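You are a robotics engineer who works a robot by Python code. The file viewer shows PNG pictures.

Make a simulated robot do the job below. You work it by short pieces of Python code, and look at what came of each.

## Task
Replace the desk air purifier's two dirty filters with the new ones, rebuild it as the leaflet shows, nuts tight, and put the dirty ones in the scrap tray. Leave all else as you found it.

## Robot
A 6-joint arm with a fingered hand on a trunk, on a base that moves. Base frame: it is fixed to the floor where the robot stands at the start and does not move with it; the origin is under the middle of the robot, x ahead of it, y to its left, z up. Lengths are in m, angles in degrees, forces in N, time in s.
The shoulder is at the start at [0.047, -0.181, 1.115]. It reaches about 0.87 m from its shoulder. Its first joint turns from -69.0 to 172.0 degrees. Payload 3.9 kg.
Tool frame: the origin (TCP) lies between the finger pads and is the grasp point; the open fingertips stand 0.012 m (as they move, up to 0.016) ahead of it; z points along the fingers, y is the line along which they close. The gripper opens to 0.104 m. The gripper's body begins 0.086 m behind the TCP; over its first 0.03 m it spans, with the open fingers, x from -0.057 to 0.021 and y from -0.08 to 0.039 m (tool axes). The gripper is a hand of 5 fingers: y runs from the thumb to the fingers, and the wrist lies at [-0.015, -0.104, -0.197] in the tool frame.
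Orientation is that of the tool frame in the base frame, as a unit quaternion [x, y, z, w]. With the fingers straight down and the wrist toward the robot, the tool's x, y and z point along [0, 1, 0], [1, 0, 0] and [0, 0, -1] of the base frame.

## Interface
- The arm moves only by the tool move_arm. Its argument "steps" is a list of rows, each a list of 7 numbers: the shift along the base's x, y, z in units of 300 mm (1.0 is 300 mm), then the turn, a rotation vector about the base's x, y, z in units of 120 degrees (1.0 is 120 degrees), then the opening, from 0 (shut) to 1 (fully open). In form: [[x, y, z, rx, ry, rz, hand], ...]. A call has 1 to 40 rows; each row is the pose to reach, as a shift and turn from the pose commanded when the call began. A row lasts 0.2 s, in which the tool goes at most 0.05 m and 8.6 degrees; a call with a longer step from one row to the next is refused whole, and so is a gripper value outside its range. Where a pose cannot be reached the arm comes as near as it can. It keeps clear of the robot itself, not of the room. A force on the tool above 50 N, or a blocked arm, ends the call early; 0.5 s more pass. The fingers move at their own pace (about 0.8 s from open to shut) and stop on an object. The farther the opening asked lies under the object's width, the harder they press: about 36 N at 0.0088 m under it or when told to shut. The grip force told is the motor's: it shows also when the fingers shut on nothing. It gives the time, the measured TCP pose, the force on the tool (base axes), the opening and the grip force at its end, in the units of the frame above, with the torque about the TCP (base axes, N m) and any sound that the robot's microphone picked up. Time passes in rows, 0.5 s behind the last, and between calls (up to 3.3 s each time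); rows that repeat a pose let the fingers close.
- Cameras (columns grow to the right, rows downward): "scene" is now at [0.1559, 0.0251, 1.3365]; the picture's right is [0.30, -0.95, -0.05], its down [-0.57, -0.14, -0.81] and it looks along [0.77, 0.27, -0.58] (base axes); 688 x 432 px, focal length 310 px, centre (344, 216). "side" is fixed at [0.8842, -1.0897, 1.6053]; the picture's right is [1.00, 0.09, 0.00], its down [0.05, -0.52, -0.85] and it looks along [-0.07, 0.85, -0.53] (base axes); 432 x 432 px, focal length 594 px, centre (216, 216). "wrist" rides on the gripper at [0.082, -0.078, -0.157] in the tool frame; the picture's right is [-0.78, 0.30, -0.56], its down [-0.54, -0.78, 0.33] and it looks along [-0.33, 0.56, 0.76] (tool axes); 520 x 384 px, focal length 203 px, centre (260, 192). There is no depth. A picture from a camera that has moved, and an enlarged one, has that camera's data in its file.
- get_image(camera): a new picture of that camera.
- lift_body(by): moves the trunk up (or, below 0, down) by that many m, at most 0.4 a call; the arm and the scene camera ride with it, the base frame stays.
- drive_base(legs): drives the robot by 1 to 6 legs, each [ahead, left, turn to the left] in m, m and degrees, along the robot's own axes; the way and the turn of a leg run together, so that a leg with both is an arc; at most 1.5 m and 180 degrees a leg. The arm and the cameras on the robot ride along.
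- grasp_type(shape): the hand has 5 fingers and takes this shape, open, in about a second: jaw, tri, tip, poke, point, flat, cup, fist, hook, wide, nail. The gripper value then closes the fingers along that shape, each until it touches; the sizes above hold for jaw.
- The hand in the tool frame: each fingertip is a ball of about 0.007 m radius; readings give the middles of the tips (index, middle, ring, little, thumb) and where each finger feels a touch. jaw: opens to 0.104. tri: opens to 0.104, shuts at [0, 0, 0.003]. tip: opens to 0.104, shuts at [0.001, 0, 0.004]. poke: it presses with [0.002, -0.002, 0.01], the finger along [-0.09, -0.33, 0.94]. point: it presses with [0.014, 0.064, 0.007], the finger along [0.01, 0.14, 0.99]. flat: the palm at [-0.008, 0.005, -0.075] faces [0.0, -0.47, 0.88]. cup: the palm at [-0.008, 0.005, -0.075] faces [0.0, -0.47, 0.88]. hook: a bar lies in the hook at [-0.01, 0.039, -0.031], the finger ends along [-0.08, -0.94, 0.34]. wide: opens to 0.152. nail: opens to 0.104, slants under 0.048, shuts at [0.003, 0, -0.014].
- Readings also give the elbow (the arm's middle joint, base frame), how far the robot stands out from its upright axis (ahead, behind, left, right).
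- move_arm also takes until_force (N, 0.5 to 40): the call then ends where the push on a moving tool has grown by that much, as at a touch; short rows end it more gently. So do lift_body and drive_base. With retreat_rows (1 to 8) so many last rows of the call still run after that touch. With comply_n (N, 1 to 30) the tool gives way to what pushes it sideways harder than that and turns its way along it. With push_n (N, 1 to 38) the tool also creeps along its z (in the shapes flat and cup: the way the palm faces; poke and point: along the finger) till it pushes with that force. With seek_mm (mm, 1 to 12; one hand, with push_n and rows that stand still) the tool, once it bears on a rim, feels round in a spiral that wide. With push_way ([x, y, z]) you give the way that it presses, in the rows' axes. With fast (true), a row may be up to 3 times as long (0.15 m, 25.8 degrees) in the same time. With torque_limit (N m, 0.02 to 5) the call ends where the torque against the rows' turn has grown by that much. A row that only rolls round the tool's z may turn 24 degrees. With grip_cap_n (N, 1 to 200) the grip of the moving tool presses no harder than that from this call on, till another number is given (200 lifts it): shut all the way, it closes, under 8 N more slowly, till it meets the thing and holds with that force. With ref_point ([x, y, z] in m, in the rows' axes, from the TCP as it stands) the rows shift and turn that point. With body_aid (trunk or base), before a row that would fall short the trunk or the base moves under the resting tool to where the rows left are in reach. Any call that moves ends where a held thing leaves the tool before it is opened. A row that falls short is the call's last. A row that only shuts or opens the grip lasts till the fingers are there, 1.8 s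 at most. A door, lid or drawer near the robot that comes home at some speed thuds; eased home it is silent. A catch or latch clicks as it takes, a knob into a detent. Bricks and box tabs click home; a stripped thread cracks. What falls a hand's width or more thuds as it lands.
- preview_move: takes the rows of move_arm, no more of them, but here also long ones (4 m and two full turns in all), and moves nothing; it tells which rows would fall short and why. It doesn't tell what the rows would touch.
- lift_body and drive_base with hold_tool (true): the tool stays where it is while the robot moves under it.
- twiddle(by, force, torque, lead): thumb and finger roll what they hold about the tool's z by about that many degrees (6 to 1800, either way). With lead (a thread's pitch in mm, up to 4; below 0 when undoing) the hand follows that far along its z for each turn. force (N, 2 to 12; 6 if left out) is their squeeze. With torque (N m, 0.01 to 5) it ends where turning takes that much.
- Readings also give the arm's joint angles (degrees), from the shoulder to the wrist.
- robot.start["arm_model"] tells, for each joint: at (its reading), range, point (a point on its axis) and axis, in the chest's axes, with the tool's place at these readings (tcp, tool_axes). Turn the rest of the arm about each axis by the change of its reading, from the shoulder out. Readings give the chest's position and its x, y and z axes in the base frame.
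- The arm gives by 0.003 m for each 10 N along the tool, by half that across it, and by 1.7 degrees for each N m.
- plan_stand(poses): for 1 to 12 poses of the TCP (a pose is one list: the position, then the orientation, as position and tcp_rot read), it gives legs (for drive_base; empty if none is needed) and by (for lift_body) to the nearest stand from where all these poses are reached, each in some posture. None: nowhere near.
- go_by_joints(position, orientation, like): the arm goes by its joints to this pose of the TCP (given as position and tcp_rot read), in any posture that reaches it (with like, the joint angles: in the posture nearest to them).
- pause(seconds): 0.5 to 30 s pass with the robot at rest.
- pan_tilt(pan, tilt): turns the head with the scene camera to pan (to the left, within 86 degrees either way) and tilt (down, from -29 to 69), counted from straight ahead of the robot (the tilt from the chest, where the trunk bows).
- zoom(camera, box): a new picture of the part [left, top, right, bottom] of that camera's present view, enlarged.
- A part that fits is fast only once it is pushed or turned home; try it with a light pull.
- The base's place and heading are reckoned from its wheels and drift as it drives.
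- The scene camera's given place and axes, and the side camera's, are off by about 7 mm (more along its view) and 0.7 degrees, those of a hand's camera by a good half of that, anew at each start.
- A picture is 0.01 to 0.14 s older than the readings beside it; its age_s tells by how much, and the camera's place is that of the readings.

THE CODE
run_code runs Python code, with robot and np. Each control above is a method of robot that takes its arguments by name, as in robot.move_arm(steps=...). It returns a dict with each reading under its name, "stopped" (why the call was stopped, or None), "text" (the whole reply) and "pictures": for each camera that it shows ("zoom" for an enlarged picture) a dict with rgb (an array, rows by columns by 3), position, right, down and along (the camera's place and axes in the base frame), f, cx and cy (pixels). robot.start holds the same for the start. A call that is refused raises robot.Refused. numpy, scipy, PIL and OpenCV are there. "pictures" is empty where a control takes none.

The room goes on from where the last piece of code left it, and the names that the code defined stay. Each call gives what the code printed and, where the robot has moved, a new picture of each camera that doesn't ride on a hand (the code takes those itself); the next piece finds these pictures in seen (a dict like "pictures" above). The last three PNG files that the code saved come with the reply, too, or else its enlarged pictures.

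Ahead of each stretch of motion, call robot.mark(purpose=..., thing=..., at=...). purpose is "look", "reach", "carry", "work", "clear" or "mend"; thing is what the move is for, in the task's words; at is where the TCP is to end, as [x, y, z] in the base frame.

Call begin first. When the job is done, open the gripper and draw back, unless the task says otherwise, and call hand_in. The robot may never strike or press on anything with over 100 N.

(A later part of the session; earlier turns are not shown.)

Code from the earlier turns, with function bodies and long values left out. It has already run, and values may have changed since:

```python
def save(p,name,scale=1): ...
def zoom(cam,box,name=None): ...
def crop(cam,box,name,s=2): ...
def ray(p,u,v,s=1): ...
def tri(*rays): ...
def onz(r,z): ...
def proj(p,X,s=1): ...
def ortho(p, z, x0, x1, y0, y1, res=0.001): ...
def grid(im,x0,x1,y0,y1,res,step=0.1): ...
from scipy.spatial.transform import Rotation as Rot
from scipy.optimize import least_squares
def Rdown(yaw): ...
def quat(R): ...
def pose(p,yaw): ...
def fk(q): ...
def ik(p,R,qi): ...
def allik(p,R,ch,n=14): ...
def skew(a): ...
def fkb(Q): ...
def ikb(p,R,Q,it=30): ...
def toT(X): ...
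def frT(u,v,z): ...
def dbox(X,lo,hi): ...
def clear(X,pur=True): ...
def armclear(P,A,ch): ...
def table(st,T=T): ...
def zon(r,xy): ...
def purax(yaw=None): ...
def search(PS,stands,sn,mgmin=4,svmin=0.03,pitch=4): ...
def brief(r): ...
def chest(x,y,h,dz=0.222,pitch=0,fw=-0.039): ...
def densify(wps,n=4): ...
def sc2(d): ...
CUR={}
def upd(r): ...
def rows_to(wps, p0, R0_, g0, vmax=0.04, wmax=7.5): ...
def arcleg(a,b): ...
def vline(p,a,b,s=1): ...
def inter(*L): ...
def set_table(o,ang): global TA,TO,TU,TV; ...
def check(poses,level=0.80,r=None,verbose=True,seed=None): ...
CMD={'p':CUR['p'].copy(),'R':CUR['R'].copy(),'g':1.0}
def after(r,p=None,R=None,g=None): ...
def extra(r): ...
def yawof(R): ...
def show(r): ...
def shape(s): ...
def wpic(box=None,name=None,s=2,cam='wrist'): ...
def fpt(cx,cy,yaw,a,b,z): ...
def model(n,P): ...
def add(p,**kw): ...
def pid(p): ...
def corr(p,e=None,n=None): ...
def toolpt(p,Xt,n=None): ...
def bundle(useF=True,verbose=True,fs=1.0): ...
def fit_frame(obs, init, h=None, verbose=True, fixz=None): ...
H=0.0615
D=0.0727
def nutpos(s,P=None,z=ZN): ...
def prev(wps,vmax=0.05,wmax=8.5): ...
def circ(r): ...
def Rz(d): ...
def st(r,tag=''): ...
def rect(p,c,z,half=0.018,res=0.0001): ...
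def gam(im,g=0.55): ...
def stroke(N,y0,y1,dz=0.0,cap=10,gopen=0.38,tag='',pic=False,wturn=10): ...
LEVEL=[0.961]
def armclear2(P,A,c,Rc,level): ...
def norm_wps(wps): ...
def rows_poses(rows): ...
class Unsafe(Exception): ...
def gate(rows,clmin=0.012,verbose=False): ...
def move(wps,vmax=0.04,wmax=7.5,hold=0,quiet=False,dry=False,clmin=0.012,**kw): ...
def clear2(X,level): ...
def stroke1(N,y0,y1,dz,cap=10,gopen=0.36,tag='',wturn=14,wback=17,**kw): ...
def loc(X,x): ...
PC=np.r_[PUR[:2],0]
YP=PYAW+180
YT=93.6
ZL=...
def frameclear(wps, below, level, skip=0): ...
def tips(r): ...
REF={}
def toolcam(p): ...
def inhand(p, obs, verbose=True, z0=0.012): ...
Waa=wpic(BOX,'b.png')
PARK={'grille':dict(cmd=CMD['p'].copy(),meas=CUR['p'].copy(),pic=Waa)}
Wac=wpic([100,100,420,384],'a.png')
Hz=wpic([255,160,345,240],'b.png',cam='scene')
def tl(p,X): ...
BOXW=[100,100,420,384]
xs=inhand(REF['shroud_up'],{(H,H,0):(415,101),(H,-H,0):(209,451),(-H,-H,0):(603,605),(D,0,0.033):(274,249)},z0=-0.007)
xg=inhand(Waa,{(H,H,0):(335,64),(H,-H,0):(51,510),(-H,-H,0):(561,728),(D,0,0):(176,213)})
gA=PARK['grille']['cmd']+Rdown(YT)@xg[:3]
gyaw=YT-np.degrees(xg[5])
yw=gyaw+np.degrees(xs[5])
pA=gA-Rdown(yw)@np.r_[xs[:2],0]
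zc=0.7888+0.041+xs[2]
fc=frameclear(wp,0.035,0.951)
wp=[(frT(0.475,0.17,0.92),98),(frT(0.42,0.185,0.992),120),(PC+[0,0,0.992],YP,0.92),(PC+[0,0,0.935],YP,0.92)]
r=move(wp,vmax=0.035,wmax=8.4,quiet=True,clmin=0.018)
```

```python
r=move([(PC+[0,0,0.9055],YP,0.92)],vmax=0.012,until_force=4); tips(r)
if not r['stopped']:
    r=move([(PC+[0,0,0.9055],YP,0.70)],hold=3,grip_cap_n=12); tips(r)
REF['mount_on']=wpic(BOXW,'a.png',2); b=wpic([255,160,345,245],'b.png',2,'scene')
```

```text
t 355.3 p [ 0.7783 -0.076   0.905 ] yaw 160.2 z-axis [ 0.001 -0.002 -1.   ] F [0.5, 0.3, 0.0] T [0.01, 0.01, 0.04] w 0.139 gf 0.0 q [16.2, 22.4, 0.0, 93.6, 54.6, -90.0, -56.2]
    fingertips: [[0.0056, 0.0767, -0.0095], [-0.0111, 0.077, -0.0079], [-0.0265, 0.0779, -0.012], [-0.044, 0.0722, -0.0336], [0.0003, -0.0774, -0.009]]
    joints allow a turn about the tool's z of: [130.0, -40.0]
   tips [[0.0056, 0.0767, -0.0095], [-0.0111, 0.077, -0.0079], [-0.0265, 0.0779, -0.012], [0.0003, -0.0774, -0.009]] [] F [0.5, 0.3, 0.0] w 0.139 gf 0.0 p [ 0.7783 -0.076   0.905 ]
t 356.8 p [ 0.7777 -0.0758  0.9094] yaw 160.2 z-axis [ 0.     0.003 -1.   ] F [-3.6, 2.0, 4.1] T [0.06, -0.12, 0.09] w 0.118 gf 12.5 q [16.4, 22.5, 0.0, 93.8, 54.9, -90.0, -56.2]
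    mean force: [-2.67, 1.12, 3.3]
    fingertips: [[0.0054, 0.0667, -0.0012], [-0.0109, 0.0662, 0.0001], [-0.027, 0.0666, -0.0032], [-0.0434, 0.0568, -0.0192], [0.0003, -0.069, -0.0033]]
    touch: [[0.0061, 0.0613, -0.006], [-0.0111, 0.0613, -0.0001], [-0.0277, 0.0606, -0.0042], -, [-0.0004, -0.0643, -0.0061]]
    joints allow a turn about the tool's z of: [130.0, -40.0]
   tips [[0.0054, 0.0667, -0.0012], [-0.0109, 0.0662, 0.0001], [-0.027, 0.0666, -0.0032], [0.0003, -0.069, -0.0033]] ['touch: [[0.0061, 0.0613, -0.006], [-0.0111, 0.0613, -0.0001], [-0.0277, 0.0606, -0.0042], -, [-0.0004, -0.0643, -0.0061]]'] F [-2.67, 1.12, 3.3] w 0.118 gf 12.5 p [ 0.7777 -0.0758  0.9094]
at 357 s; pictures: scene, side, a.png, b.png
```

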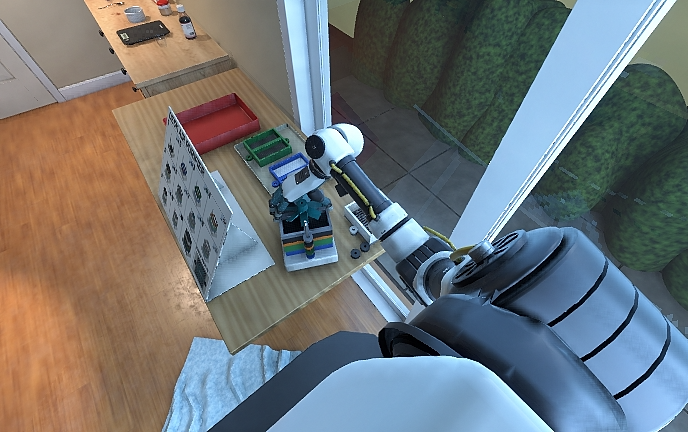

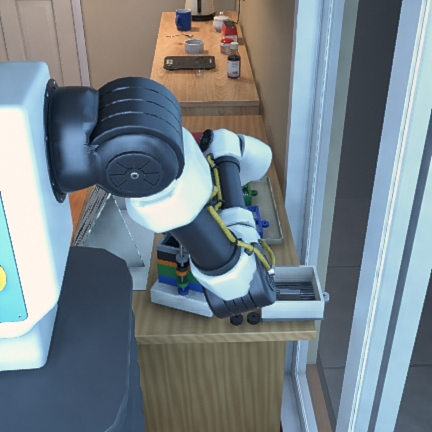

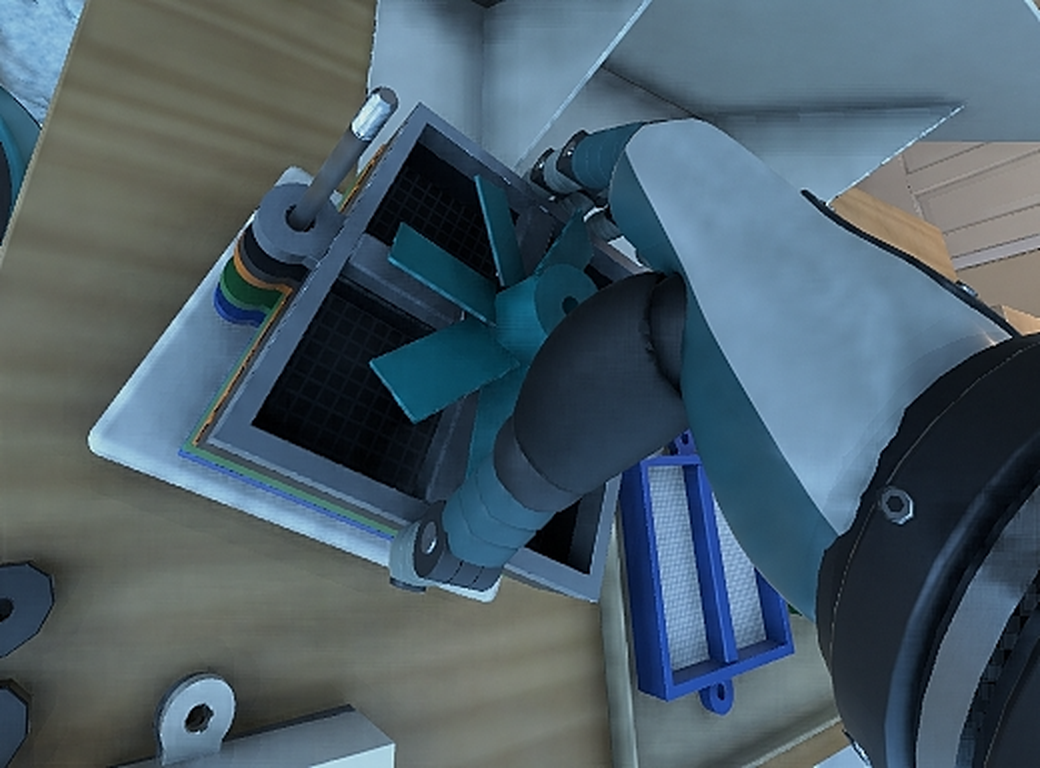

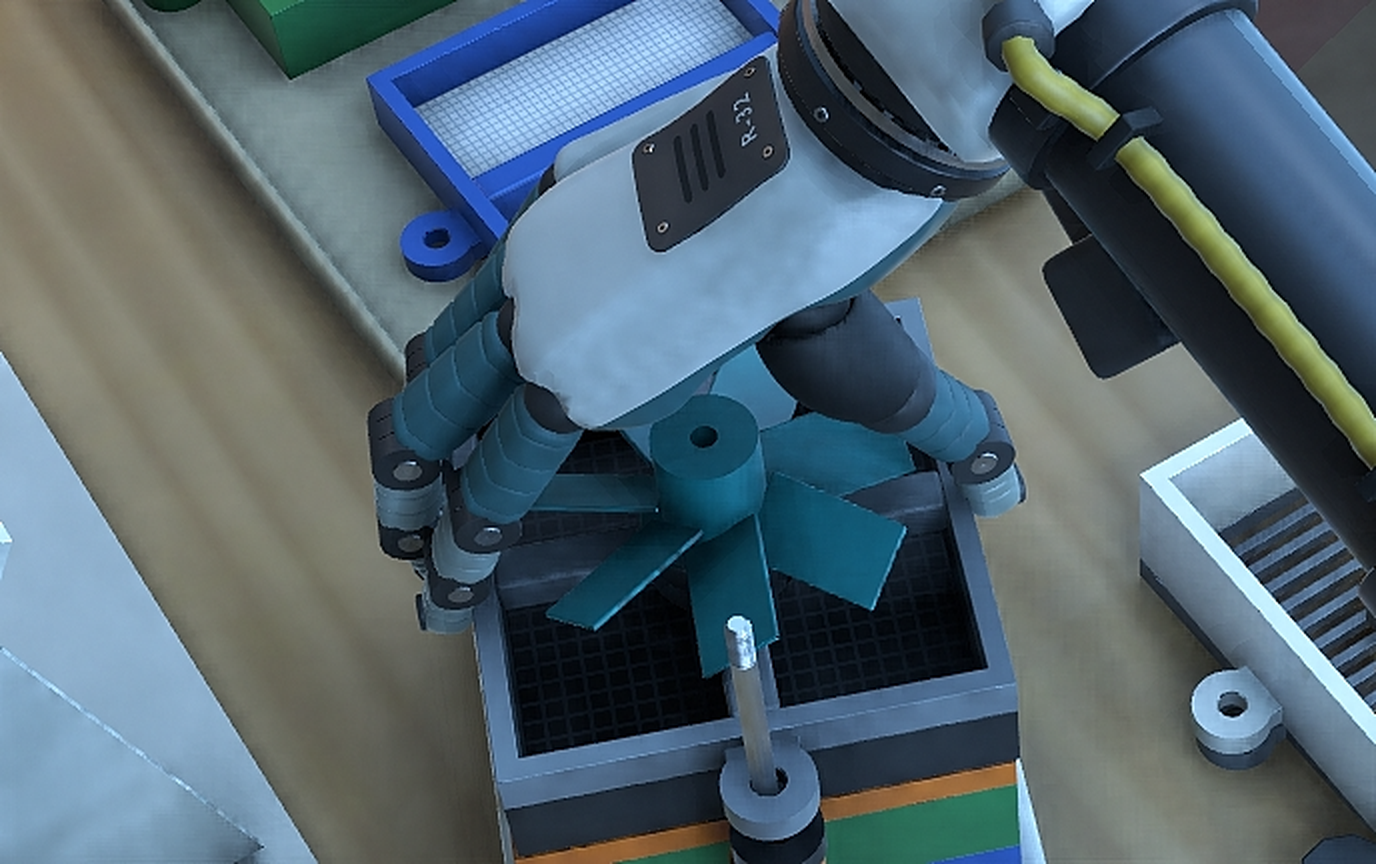

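```python
robot.mark(purpose='carry',thing='motor mount with fan',at=[0.9754,-0.121,0.836])
ty=Rdown(YP)[:,1]
pm=PC+ty*0.0008
r=move([(pm+[0,0,0.922],YP,0.70)],vmax=0.006,hold=2,until_force=10); tips(r)
a=wpic(BOXW,'a.png',2); b=wpic([255,160,345,245],'b.png',2,'scene')
```

```text
t 358.1 p [ 0.7769 -0.0754  0.9212] yaw 160.2 z-axis [-0.    -0.003 -1.   ] F [-3.4, 2.9, -2.2] T [-0.05, 0.02, 0.07] w 0.1174 gf 11.6 q [16.8, 23.2, 0.0, 95.7, 55.6, -91.6, -54.2]
    mean force: [-3.58, 1.88, -2.87]
    fingertips: [[0.0054, 0.0667, -0.0012], [-0.0109, 0.0662, 0.0001], [-0.027, 0.0666, -0.0032], [-0.0434, 0.0568, -0.0192], [0.0003, -0.069, -0.0033]]
    touch: [[0.0053, 0.0608, -0.0059], [-0.0112, 0.0614, 0.0005], [-0.0276, 0.0613, -0.0037], -, [-0.0001, -0.0627, -0.0051]]
    joints allow a turn about the tool's z of: [130.0, -40.0]
   tips [[0.0054, 0.0667, -0.0012], [-0.0109, 0.0662, 0.0001], [-0.027, 0.0666, -0.0032], [0.0003, -0.069, -0.0033]] ['touch: [[0.0053, 0.0608, -0.0059], [-0.0112, 0.0614, 0.0005], [-0.0276, 0.0613, -0.0037], -, [-0.0001, -0.0627, -0.0051]]'] F [-3.58, 1.88, -2.87] w 0.1174 gf 11.6 p [ 0.7769 -0.0754  0.9212]
at 358 s; pictures: scene, side, a.png, b.png
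```

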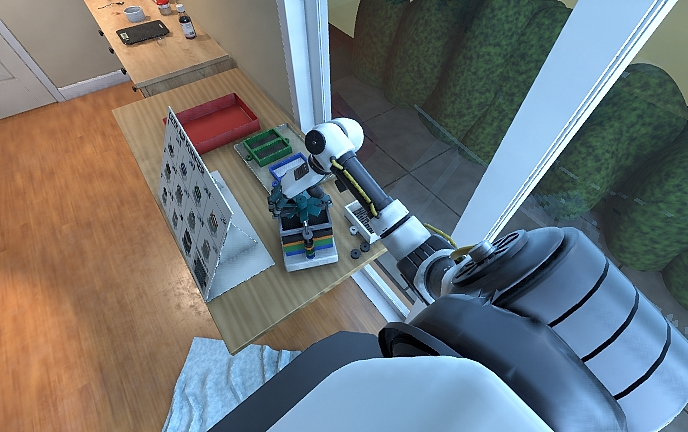

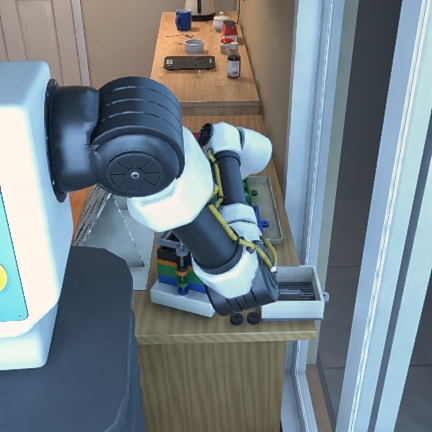

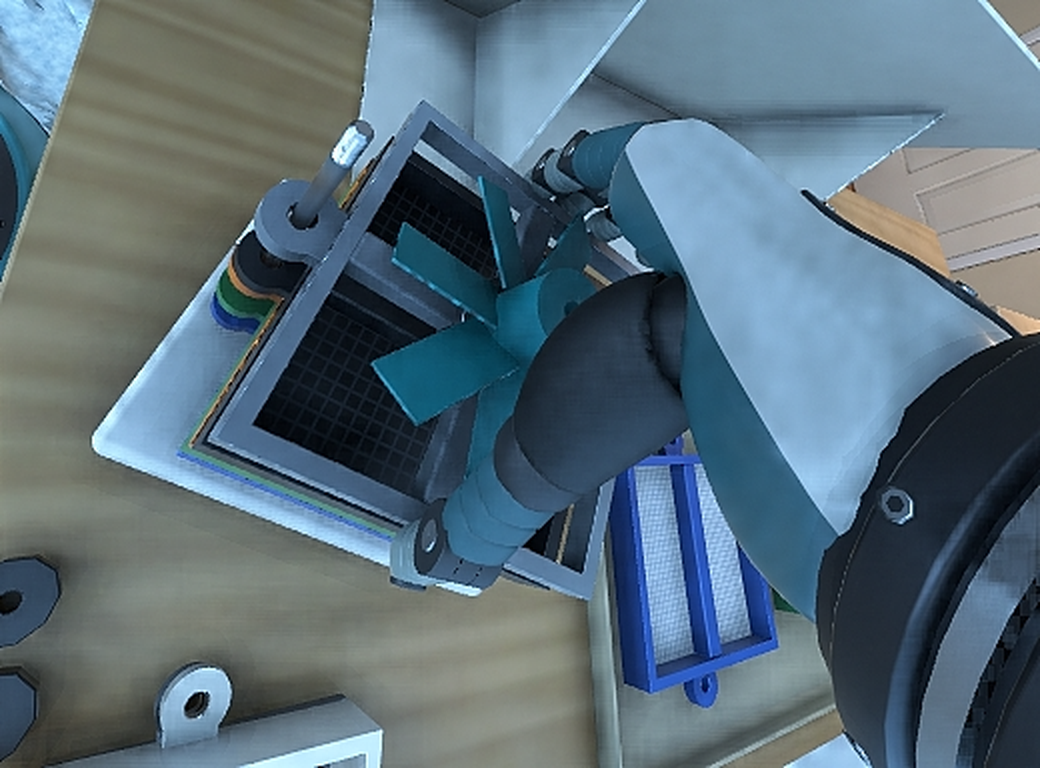

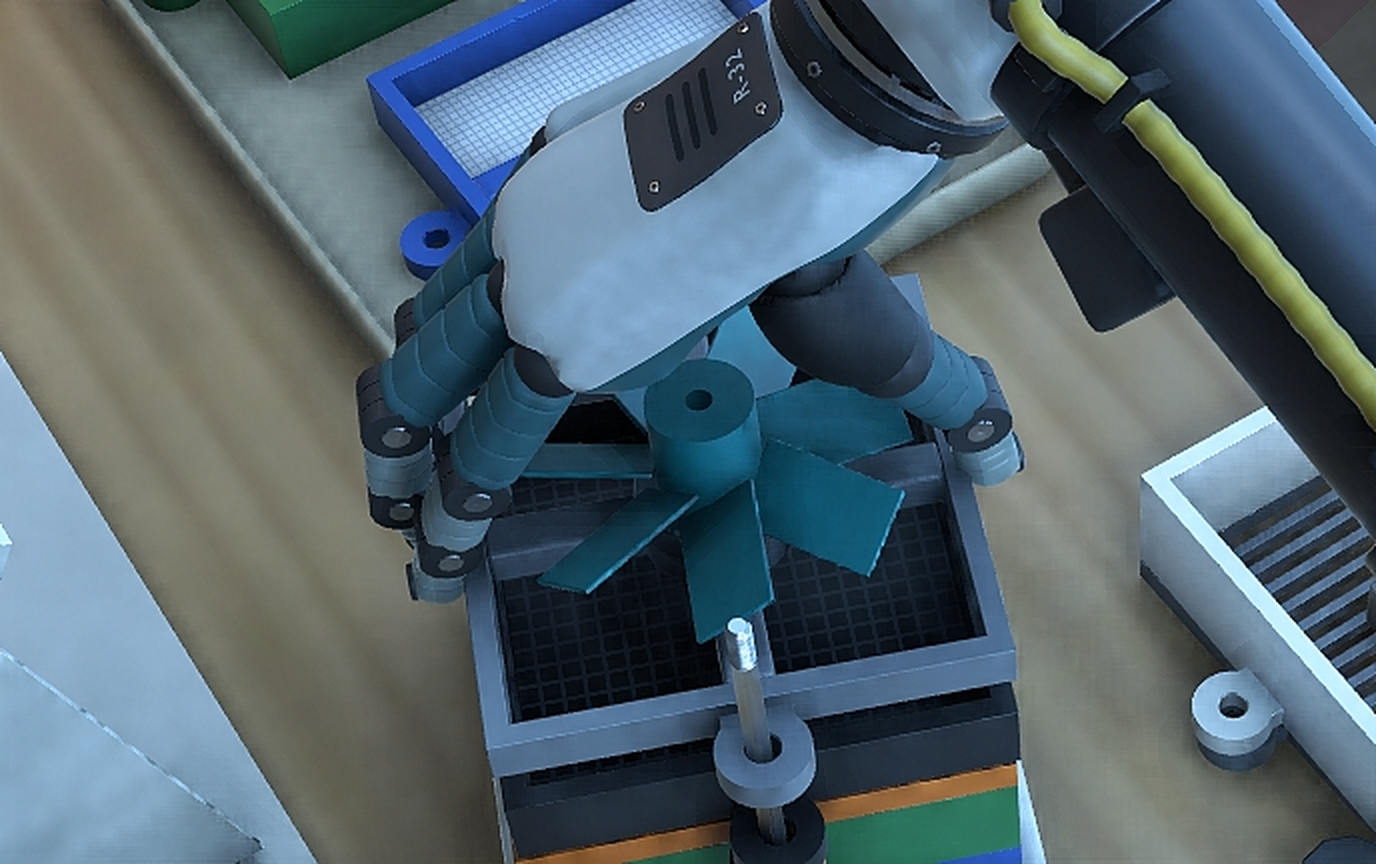

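```python
pm=PC+ty*0.002
r=move([(pm+[0,0,0.930],YP,0.70),(pm+[0,0,0.998],YP,0.70)],vmax=0.01,hold=2,until_force=6); tips(r)
REF['mount_up']=wpic(BOXW,'a.png',2); REF['mount_uph']=wpic([255,140,345,225],'b.png',2,'scene')
```

```text
t 361.8 p [ 0.7759 -0.0758  0.9985] yaw 160.3 z-axis [ 0.  0. -1.] F [0.3, 0.4, -1.2] T [-0.01, 0.01, 0.0] w 0.115 gf 12.2 q [20.4, 27.1, 0.0, 104.5, 60.5, -98.7, -44.3]
    mean force: [-0.24, 0.08, -1.5]
    fingertips: [[0.0057, 0.0653, 0.0001], [-0.0109, 0.0638, 0.001], [-0.0277, 0.0681, -0.0055], [-0.0434, 0.0568, -0.0192], [0.0006, -0.0705, -0.0035]]
    touch: [[0.007, 0.0588, -0.0049], [-0.0105, 0.059, 0.0014], -, -, [0.0, -0.0646, -0.0042]]
    joints allow a turn about the tool's z of: [110.0, -30.0]
   tips [[0.0057, 0.0653, 0.0001], [-0.0109, 0.0638, 0.001], [-0.0277, 0.0681, -0.0055], [0.0006, -0.0705, -0.0035]] ['touch: [[0.007, 0.0588, -0.0049], [-0.0105, 0.059, 0.0014], -, -, [0.0, -0.0646, -0.0042]]'] F [-0.24, 0.08, -1.5] w 0.115 gf 12.2 p [ 0.7759 -0.0758  0.9985]
at 362 s; pictures: scene, side, a.png, b.png
```

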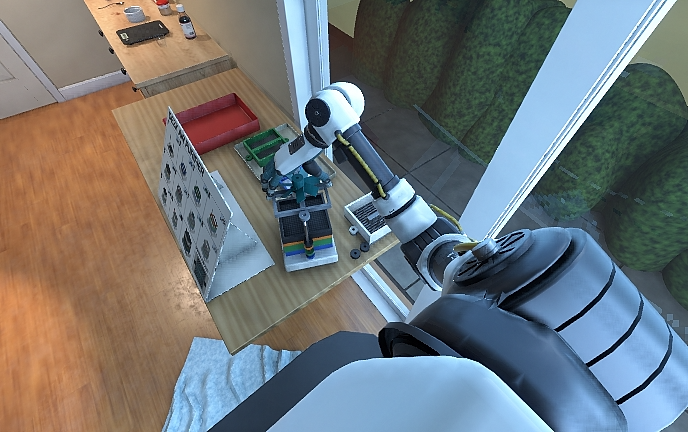

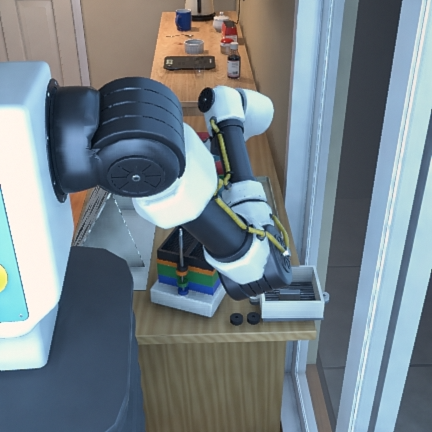

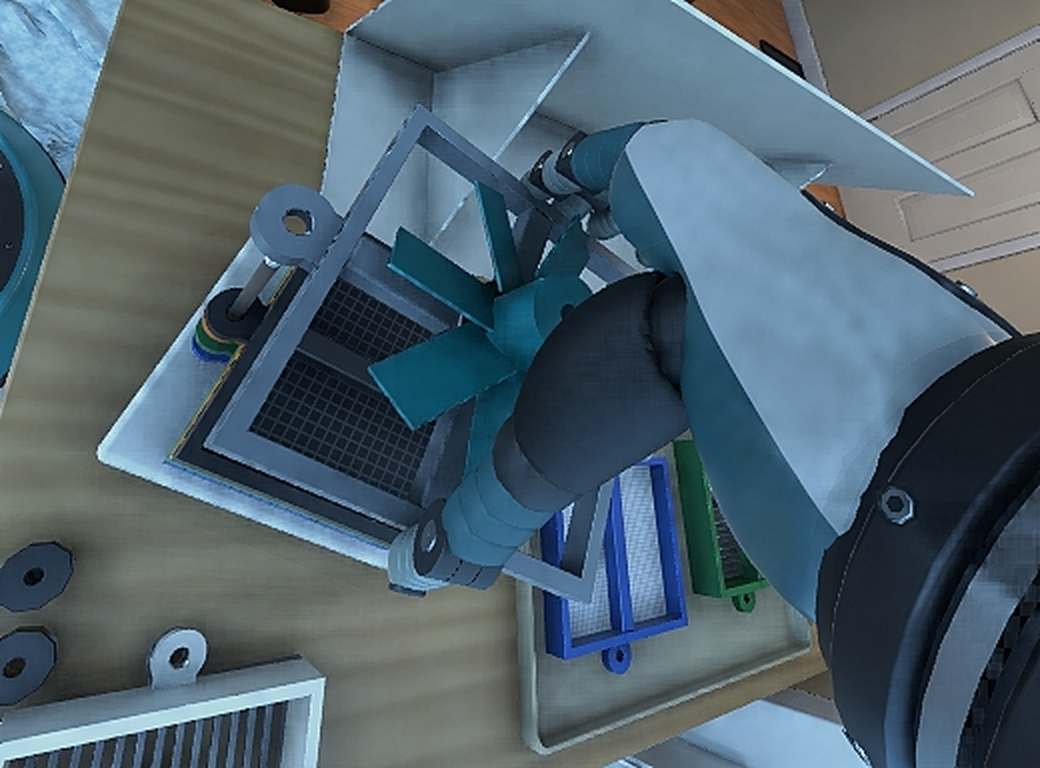

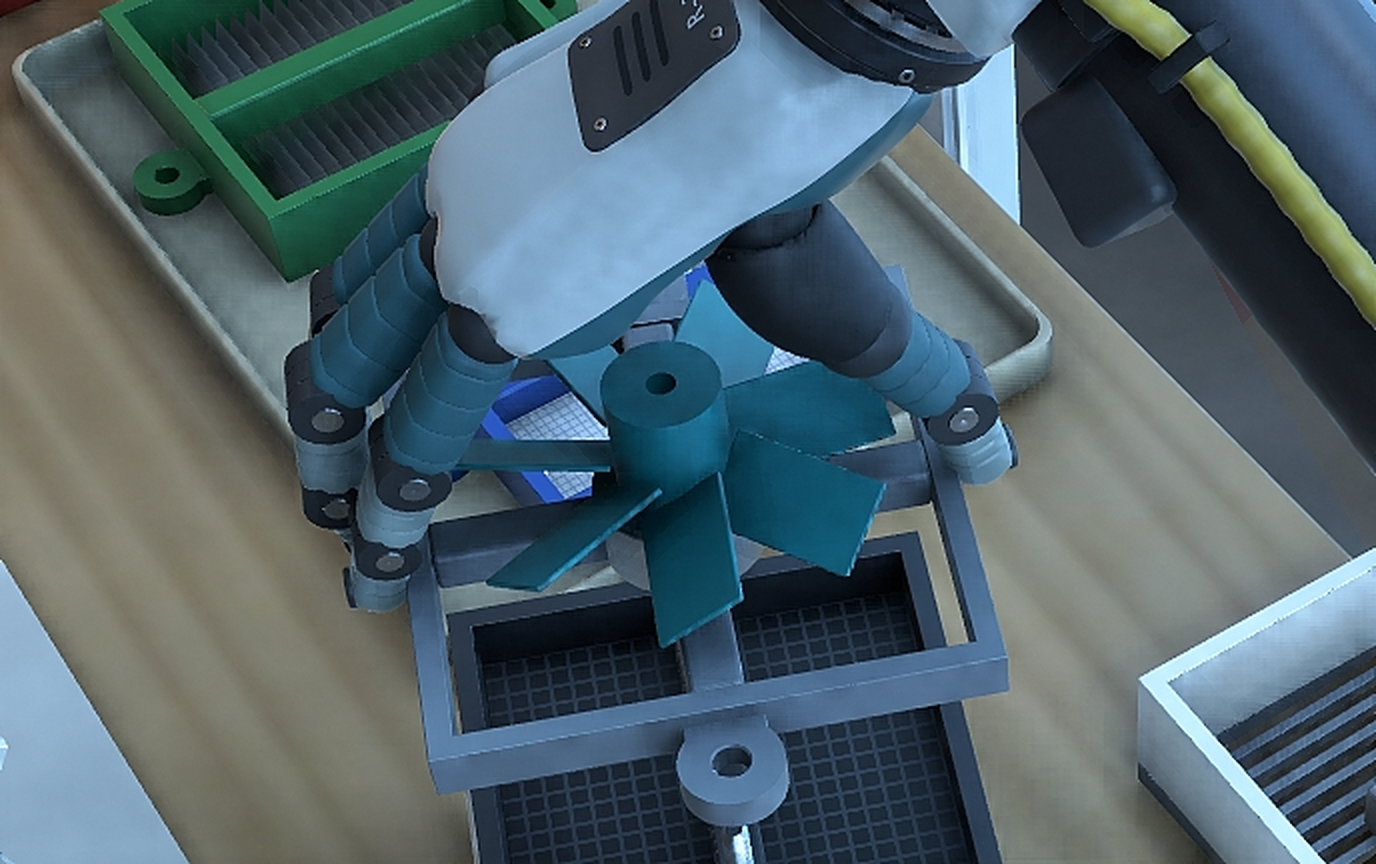

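```python
x=inhand(REF['mount_up'],{(H,H,0):(420,103),(H,-H,0):(204,446),(-H,-H,0):(589,603),(D,0,0.002):(297,223)})
IH=dict(mount=x)
x0=inhand(REF['mount_on'],{(H,H,0):(419,102),(H,-H,0):(208,443),(-H,-H,0):(596,603),(D,0,0.002):(301,217)})
print(pA, PARK['shroud']['cmd'], PARK['shroud']['yaw'])
# where the parked shroud is, from the two pictures
print(ZL)
```

```text
in hand mm [ 0.3 -2.8 -4.6] deg [-4.1 -1.3 -0.2] res [-0.9 -1.   1.6 -0.5 -0.5  1.3 -0.7  0.3]
in hand mm [ 0.4 -2.3 -6.1] deg [-0.7  0.5 -0.2] res [-0.1 -0.8  1.6 -0.6 -0.3  1.1 -1.7  0.5]
[ 0.9754 -0.1211  0.    ] [ 0.9756 -0.1191  0.8202] 92.15710693906792
{'grille': (0.953, 0.961), 'shroud': (0.912, 0.953), 'mount': (0.9, 0.912), 'black': (0.878, 0.9), 'orange': (0.868, 0.878), 'green': (0.838, 0.868), 'blue': (0.817, 0.838)}
at 362 s; pictures: none, as the robot has not moved
```

```python
def fit6(obs,p0,R0,verbose=True):
    # obs: (pic,(x,y,z) in the part's tool-like frame,(u,v)); pose of the part in the base frame
    def f(x):
        R=R0@Rot.from_rotvec(x[3:]).as_matrix()
        return np.concatenate([proj(corr(p),p0+R0@x[:3]+R@np.array(X,float),2)-np.array(uv) for p,X,uv in obs])
    s=least_squares(f,np.zeros(6),x_scale=[.001]*3+[.01]*3)
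    if verbose: print('mm',(s.x[:3]*1000).round(1),'deg',np.degrees(s.x[3:]).round(1),'res',s.fun.round(1))
    return s.x
hh=REF['mount_uph']; ww=REF['mount_up']
oh=[(hh,(H,H,0),(432,762)),(hh,(H,-H,0),(1007,657)),(hh,(-H,-H,0),(903,267)),(hh,(D,0,0.002),(731,762))]
ow=[(ww,(H,H,0),(420,103)),(ww,(H,-H,0),(204,446)),(ww,(-H,-H,0),(589,603)),(ww,(D,0,0.002),(297,223))]
fit6(oh,CUR['p'],CUR['R']); fit6(oh+ow,CUR['p'],CUR['R'])
a=wpic([190,160,330,300],'a.png',3,'side')
```

```text
mm [-1.5 -3.6 -0.8] deg [0.5 1.4 0.3] res [-0.4  2.1 -0.2  2.3  0.1 -0.3  0.5 -4.2]
mm [ 1.8 -3.2 -4.3] deg [-0.2  1.9 -0.1] res [-2.3  2.9  2.5  3.5 -1.1  2.2  1.6 -3.2 -1.4 -0.6  3.5  1.5  2.3  4.9
  1.4 -4. ]
at 362 s; pictures: a.png
```

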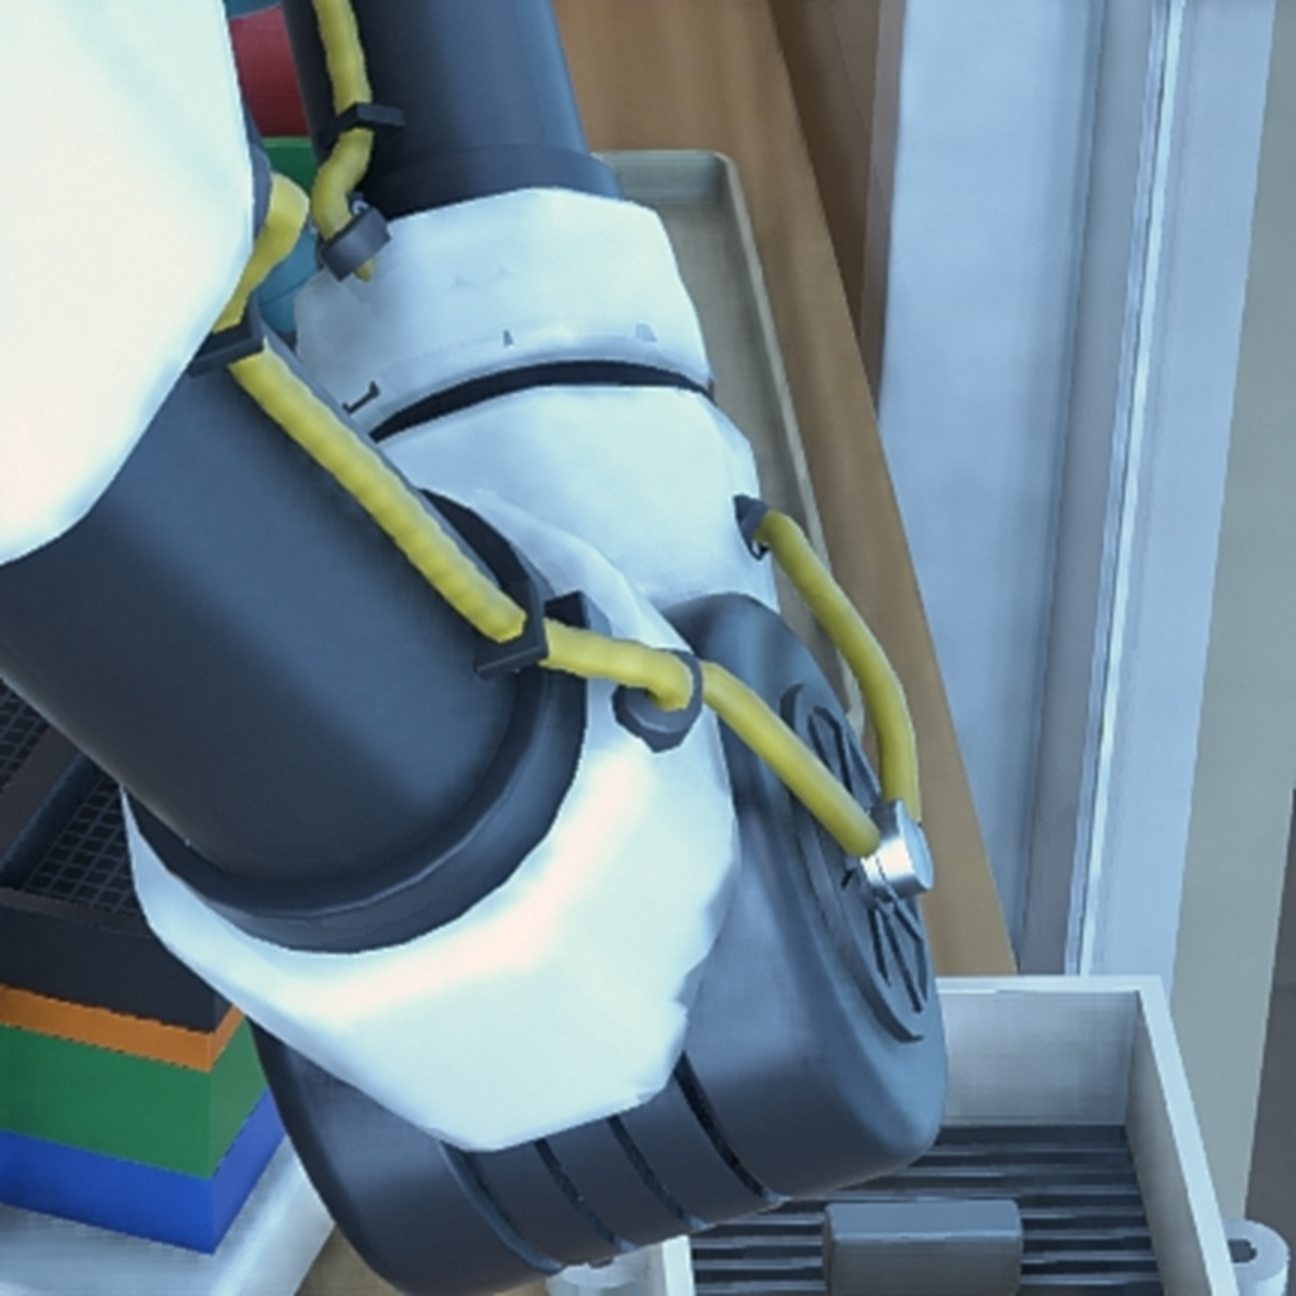

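```python
LEVEL[0]=0.900
pA2=np.array([0.9752,-0.1200,0])
W=[(frT(0.39,0.18,0.998),125),(frT(0.465,0.21,0.990),97),(frT(0.495,0.195,0.93),YT),(pA2+[0,0.02,0.872],YT),(pA2+[0,0,0.849],YT)]
print(frameclear(W,0.009,0.900,skip=0))
if move(W,vmax=0.03,wmax=6,dry=True):
    r=move(W,vmax=0.03,wmax=6,hold=1); tips(r)
    a=wpic(BOXW,'a.png',2); b=wpic([330,170,420,255],'b.png',2,'scene'); c=wpic([240,230,350,340],'c.png',2,'side')
```

```text
0.01102353369807321
True err 0.0000 cl 0.034 mg 20.3 sv 0.087 | every row is in reach 20 rows
t 366.7 p [ 0.9769 -0.1218  0.8495] yaw 93.3 z-axis [ 0.    -0.002 -1.   ] F [-0.3, 0.2, -2.1] T [-0.05, -0.01, 0.0] w 0.1179 gf 12.5 q [-12.1, 42.9, 0.0, 96.7, 35.1, -46.3, 11.3]
    fingertips: [[0.006, 0.0659, -0.0013], [-0.0106, 0.0655, 0.0004], [-0.0277, 0.0681, -0.0055], [-0.0434, 0.0568, -0.0192], [-0.0002, -0.0704, -0.0037]]
    touch: [[0.0059, 0.0598, -0.0051], [-0.0108, 0.0601, 0.0014], -, -, [-0.0001, -0.0645, -0.0037]]
    joints allow a turn about the tool's z of: [180.0, -110.0]
   tips [[0.006, 0.0659, -0.0013], [-0.0106, 0.0655, 0.0004], [-0.0277, 0.0681, -0.0055], [-0.0002, -0.0704, -0.0037]] ['touch: [[0.0059, 0.0598, -0.0051], [-0.0108, 0.0601, 0.0014], -, -, [-0.0001, -0.0645, -0.0037]]'] F [-0.3, 0.2, -2.1] w 0.1179 gf 12.5 p [ 0.9769 -0.1218  0.8495]
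at 367 s; pictures: scene, side, a.png, b.png, c.png
```

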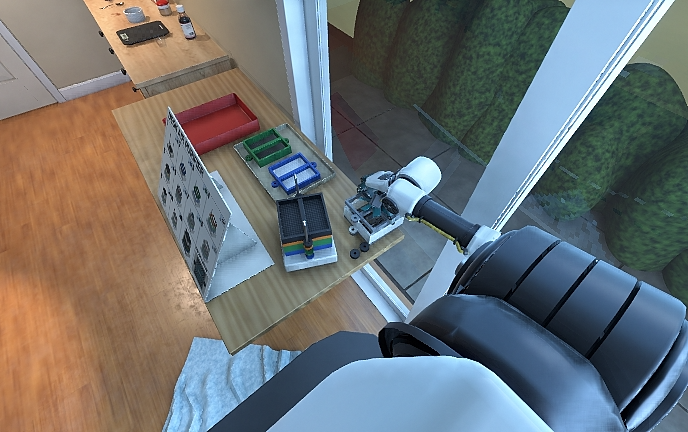

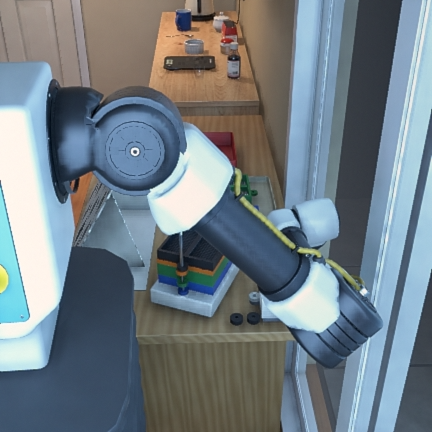

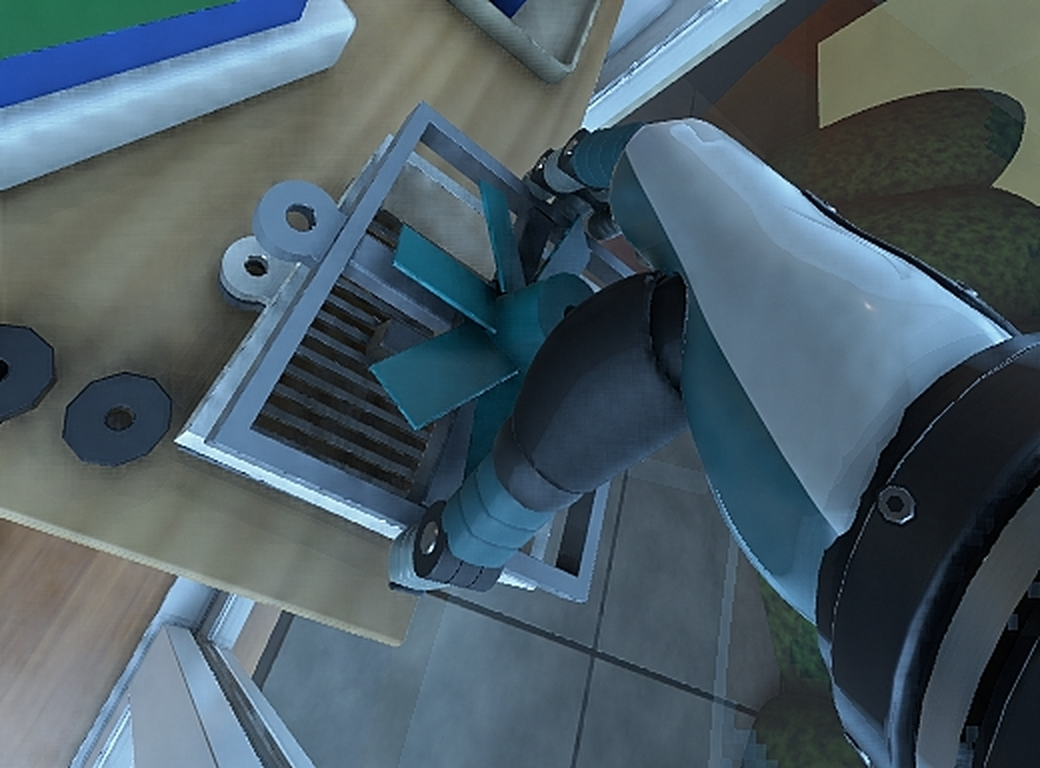

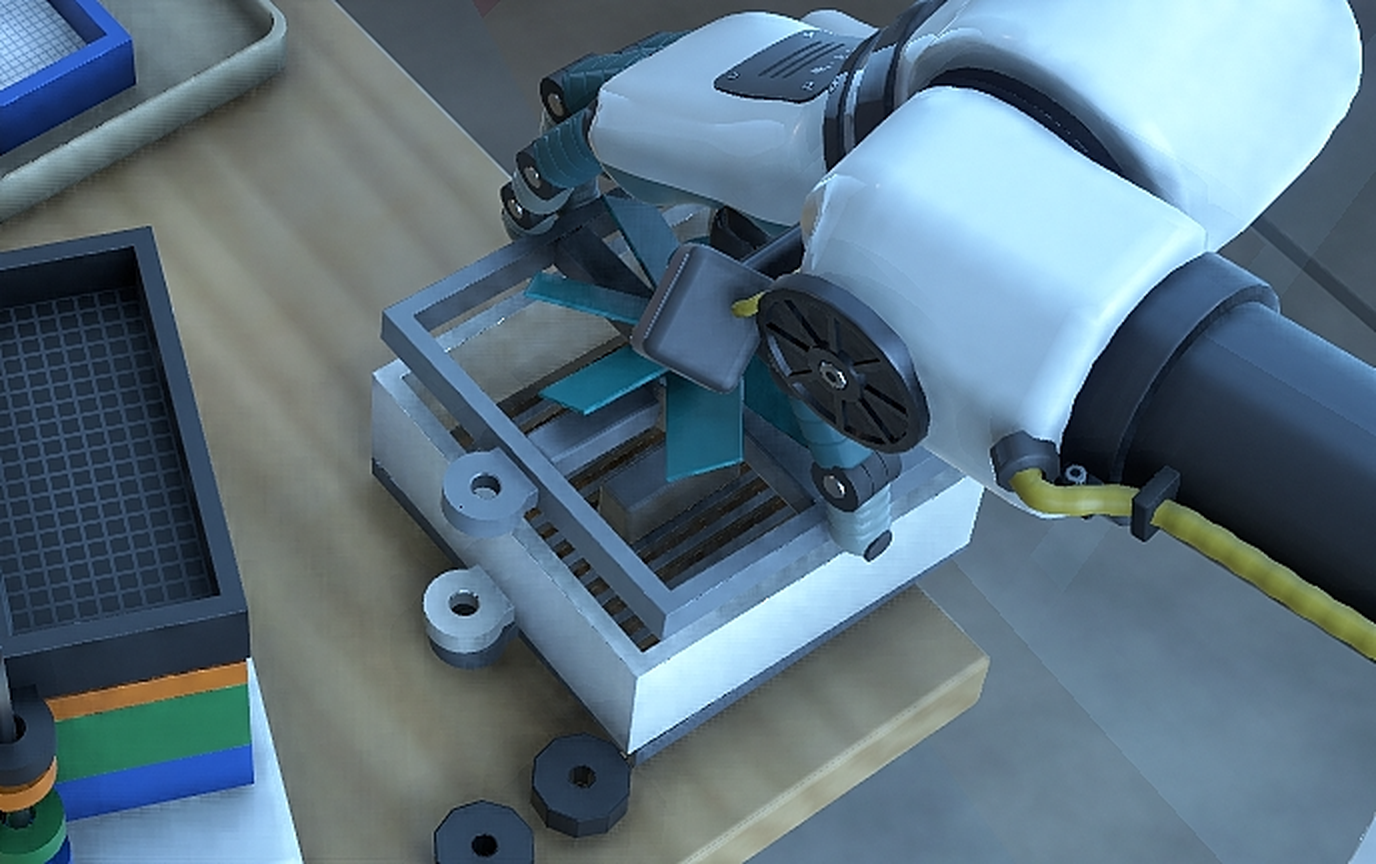

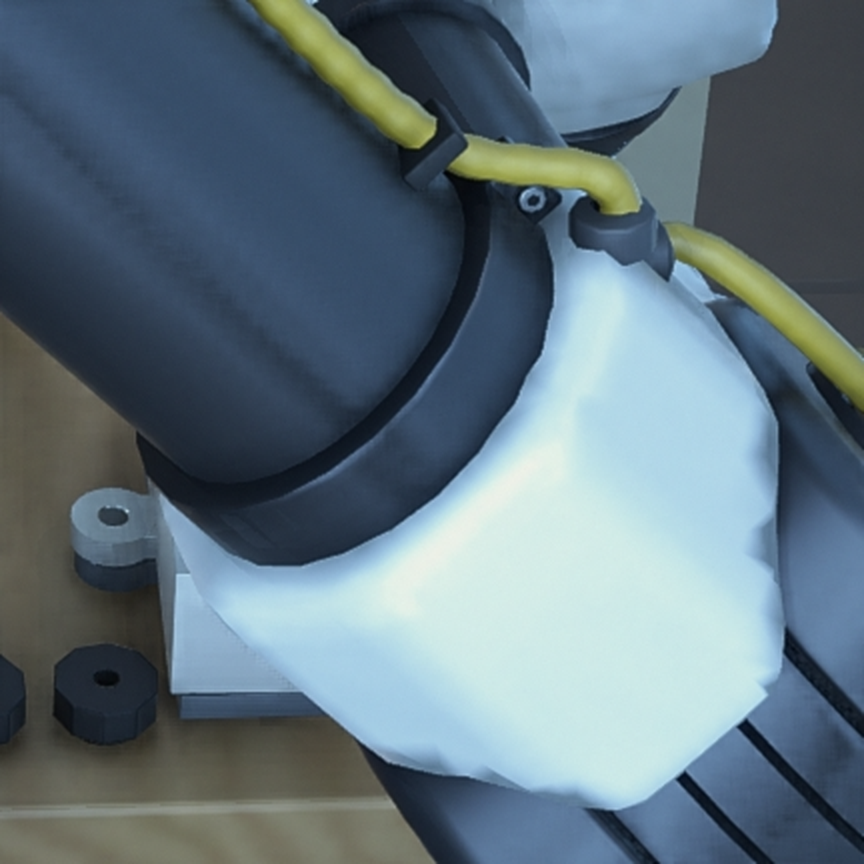

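```python
def rel6(xa,xb):
    # shift (base frame) and yaw that bring part a over part b
    d=CUR['R']@(xb[:3]-xa[:3]); dy=-np.degrees(xb[5]-xa[5]); print('shift mm',(d*1000).round(1),'yaw',round(dy,2)); return d,dy
xs=fit6([(b,(H,H,0),(372,374)),(b,(H,-H,0),(637,673)),(b,(-H,-H,0),(983,485)),(a,(H,H,0),(389,135)),(a,(H,-H,0),(174,441)),(a,(-H,-H,0),(536,590))],CUR['p'],CUR['R'])
xm=fit6([(b,(H,H,0),(384,307)),(b,(H,-H,0),(667,613)),(b,(D,0,0.002),(486,487)),(a,(H,H,0),(422,101)),(a,(H,-H,0),(206,444)),(a,(-H,-H,0),(589,603))],CUR['p'],CUR['R'])
d,dy=rel6(xm,xs)
```

```text
mm [ 4.3 -2.5 22.5] deg [0.8 3.9 1.2] res [ -0.5  -0.3   2.9   2.1   3.6  -8.5  -3.4  -2.7   3.9  -3.4 -12.9   4. ]
mm [ 0.  -2.  -5.1] deg [-0.8  2.5 -0.2] res [-1.8  2.8 -0.7  3.8 -0.3 -5.2 -0.8 -1.4  2.9  0.7 -0.3  2.4]
shift mm [ -4.2  -0.8 -27.6] yaw -1.38
at 367 s; pictures: none, as the robot has not moved
```

```python
pA3=np.array([0.9724,-0.1212,0])
r=move([(pA3+[0,0,0.843],92.5),(pA3+[0,0,0.833],92.5)],vmax=0.004,until_force=3); tips(r)
a=wpic(BOXW,'a.png',2); b=wpic([330,170,420,255],'b.png',2,'scene')
```

```text
t 368.5 p [ 0.9722 -0.1225  0.834 ] yaw 92.5 z-axis [-0.002 -0.002 -1.   ] F [0.6, -1.1, -1.2] T [-0.02, -0.01, -0.02] w 0.1178 gf 12.3 q [-11.3, 40.2, 0.0, 94.8, 33.3, -45.9, 10.4]
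    fingertips: [[0.006, 0.0659, -0.0013], [-0.0106, 0.0655, 0.0004], [-0.0277, 0.0681, -0.0055], [-0.0434, 0.0568, -0.0192], [-0.0002, -0.0704, -0.0037]]
    touch: [[0.0058, 0.0599, -0.0051], [-0.0108, 0.0596, 0.0008], -, -, [-0.0004, -0.0631, -0.0045]]
    joints allow a turn about the tool's z of: [180.0, -110.0]
    stopped in row 5: the force on the tool changed by as much as was asked; the commanded pose now lies on the row's line, as far along as the tool got
   tips [[0.006, 0.0659, -0.0013], [-0.0106, 0.0655, 0.0004], [-0.0277, 0.0681, -0.0055], [-0.0002, -0.0704, -0.0037]] ['touch: [[0.0058, 0.0599, -0.0051], [-0.0108, 0.0596, 0.0008], -, -, [-0.0004, -0.0631, -0.0045]]'] F [0.6, -1.1, -1.2] w 0.1178 gf 12.3 p [ 0.9722 -0.1225  0.834 ]
at 369 s; pictures: scene, side, a.png, b.png
```

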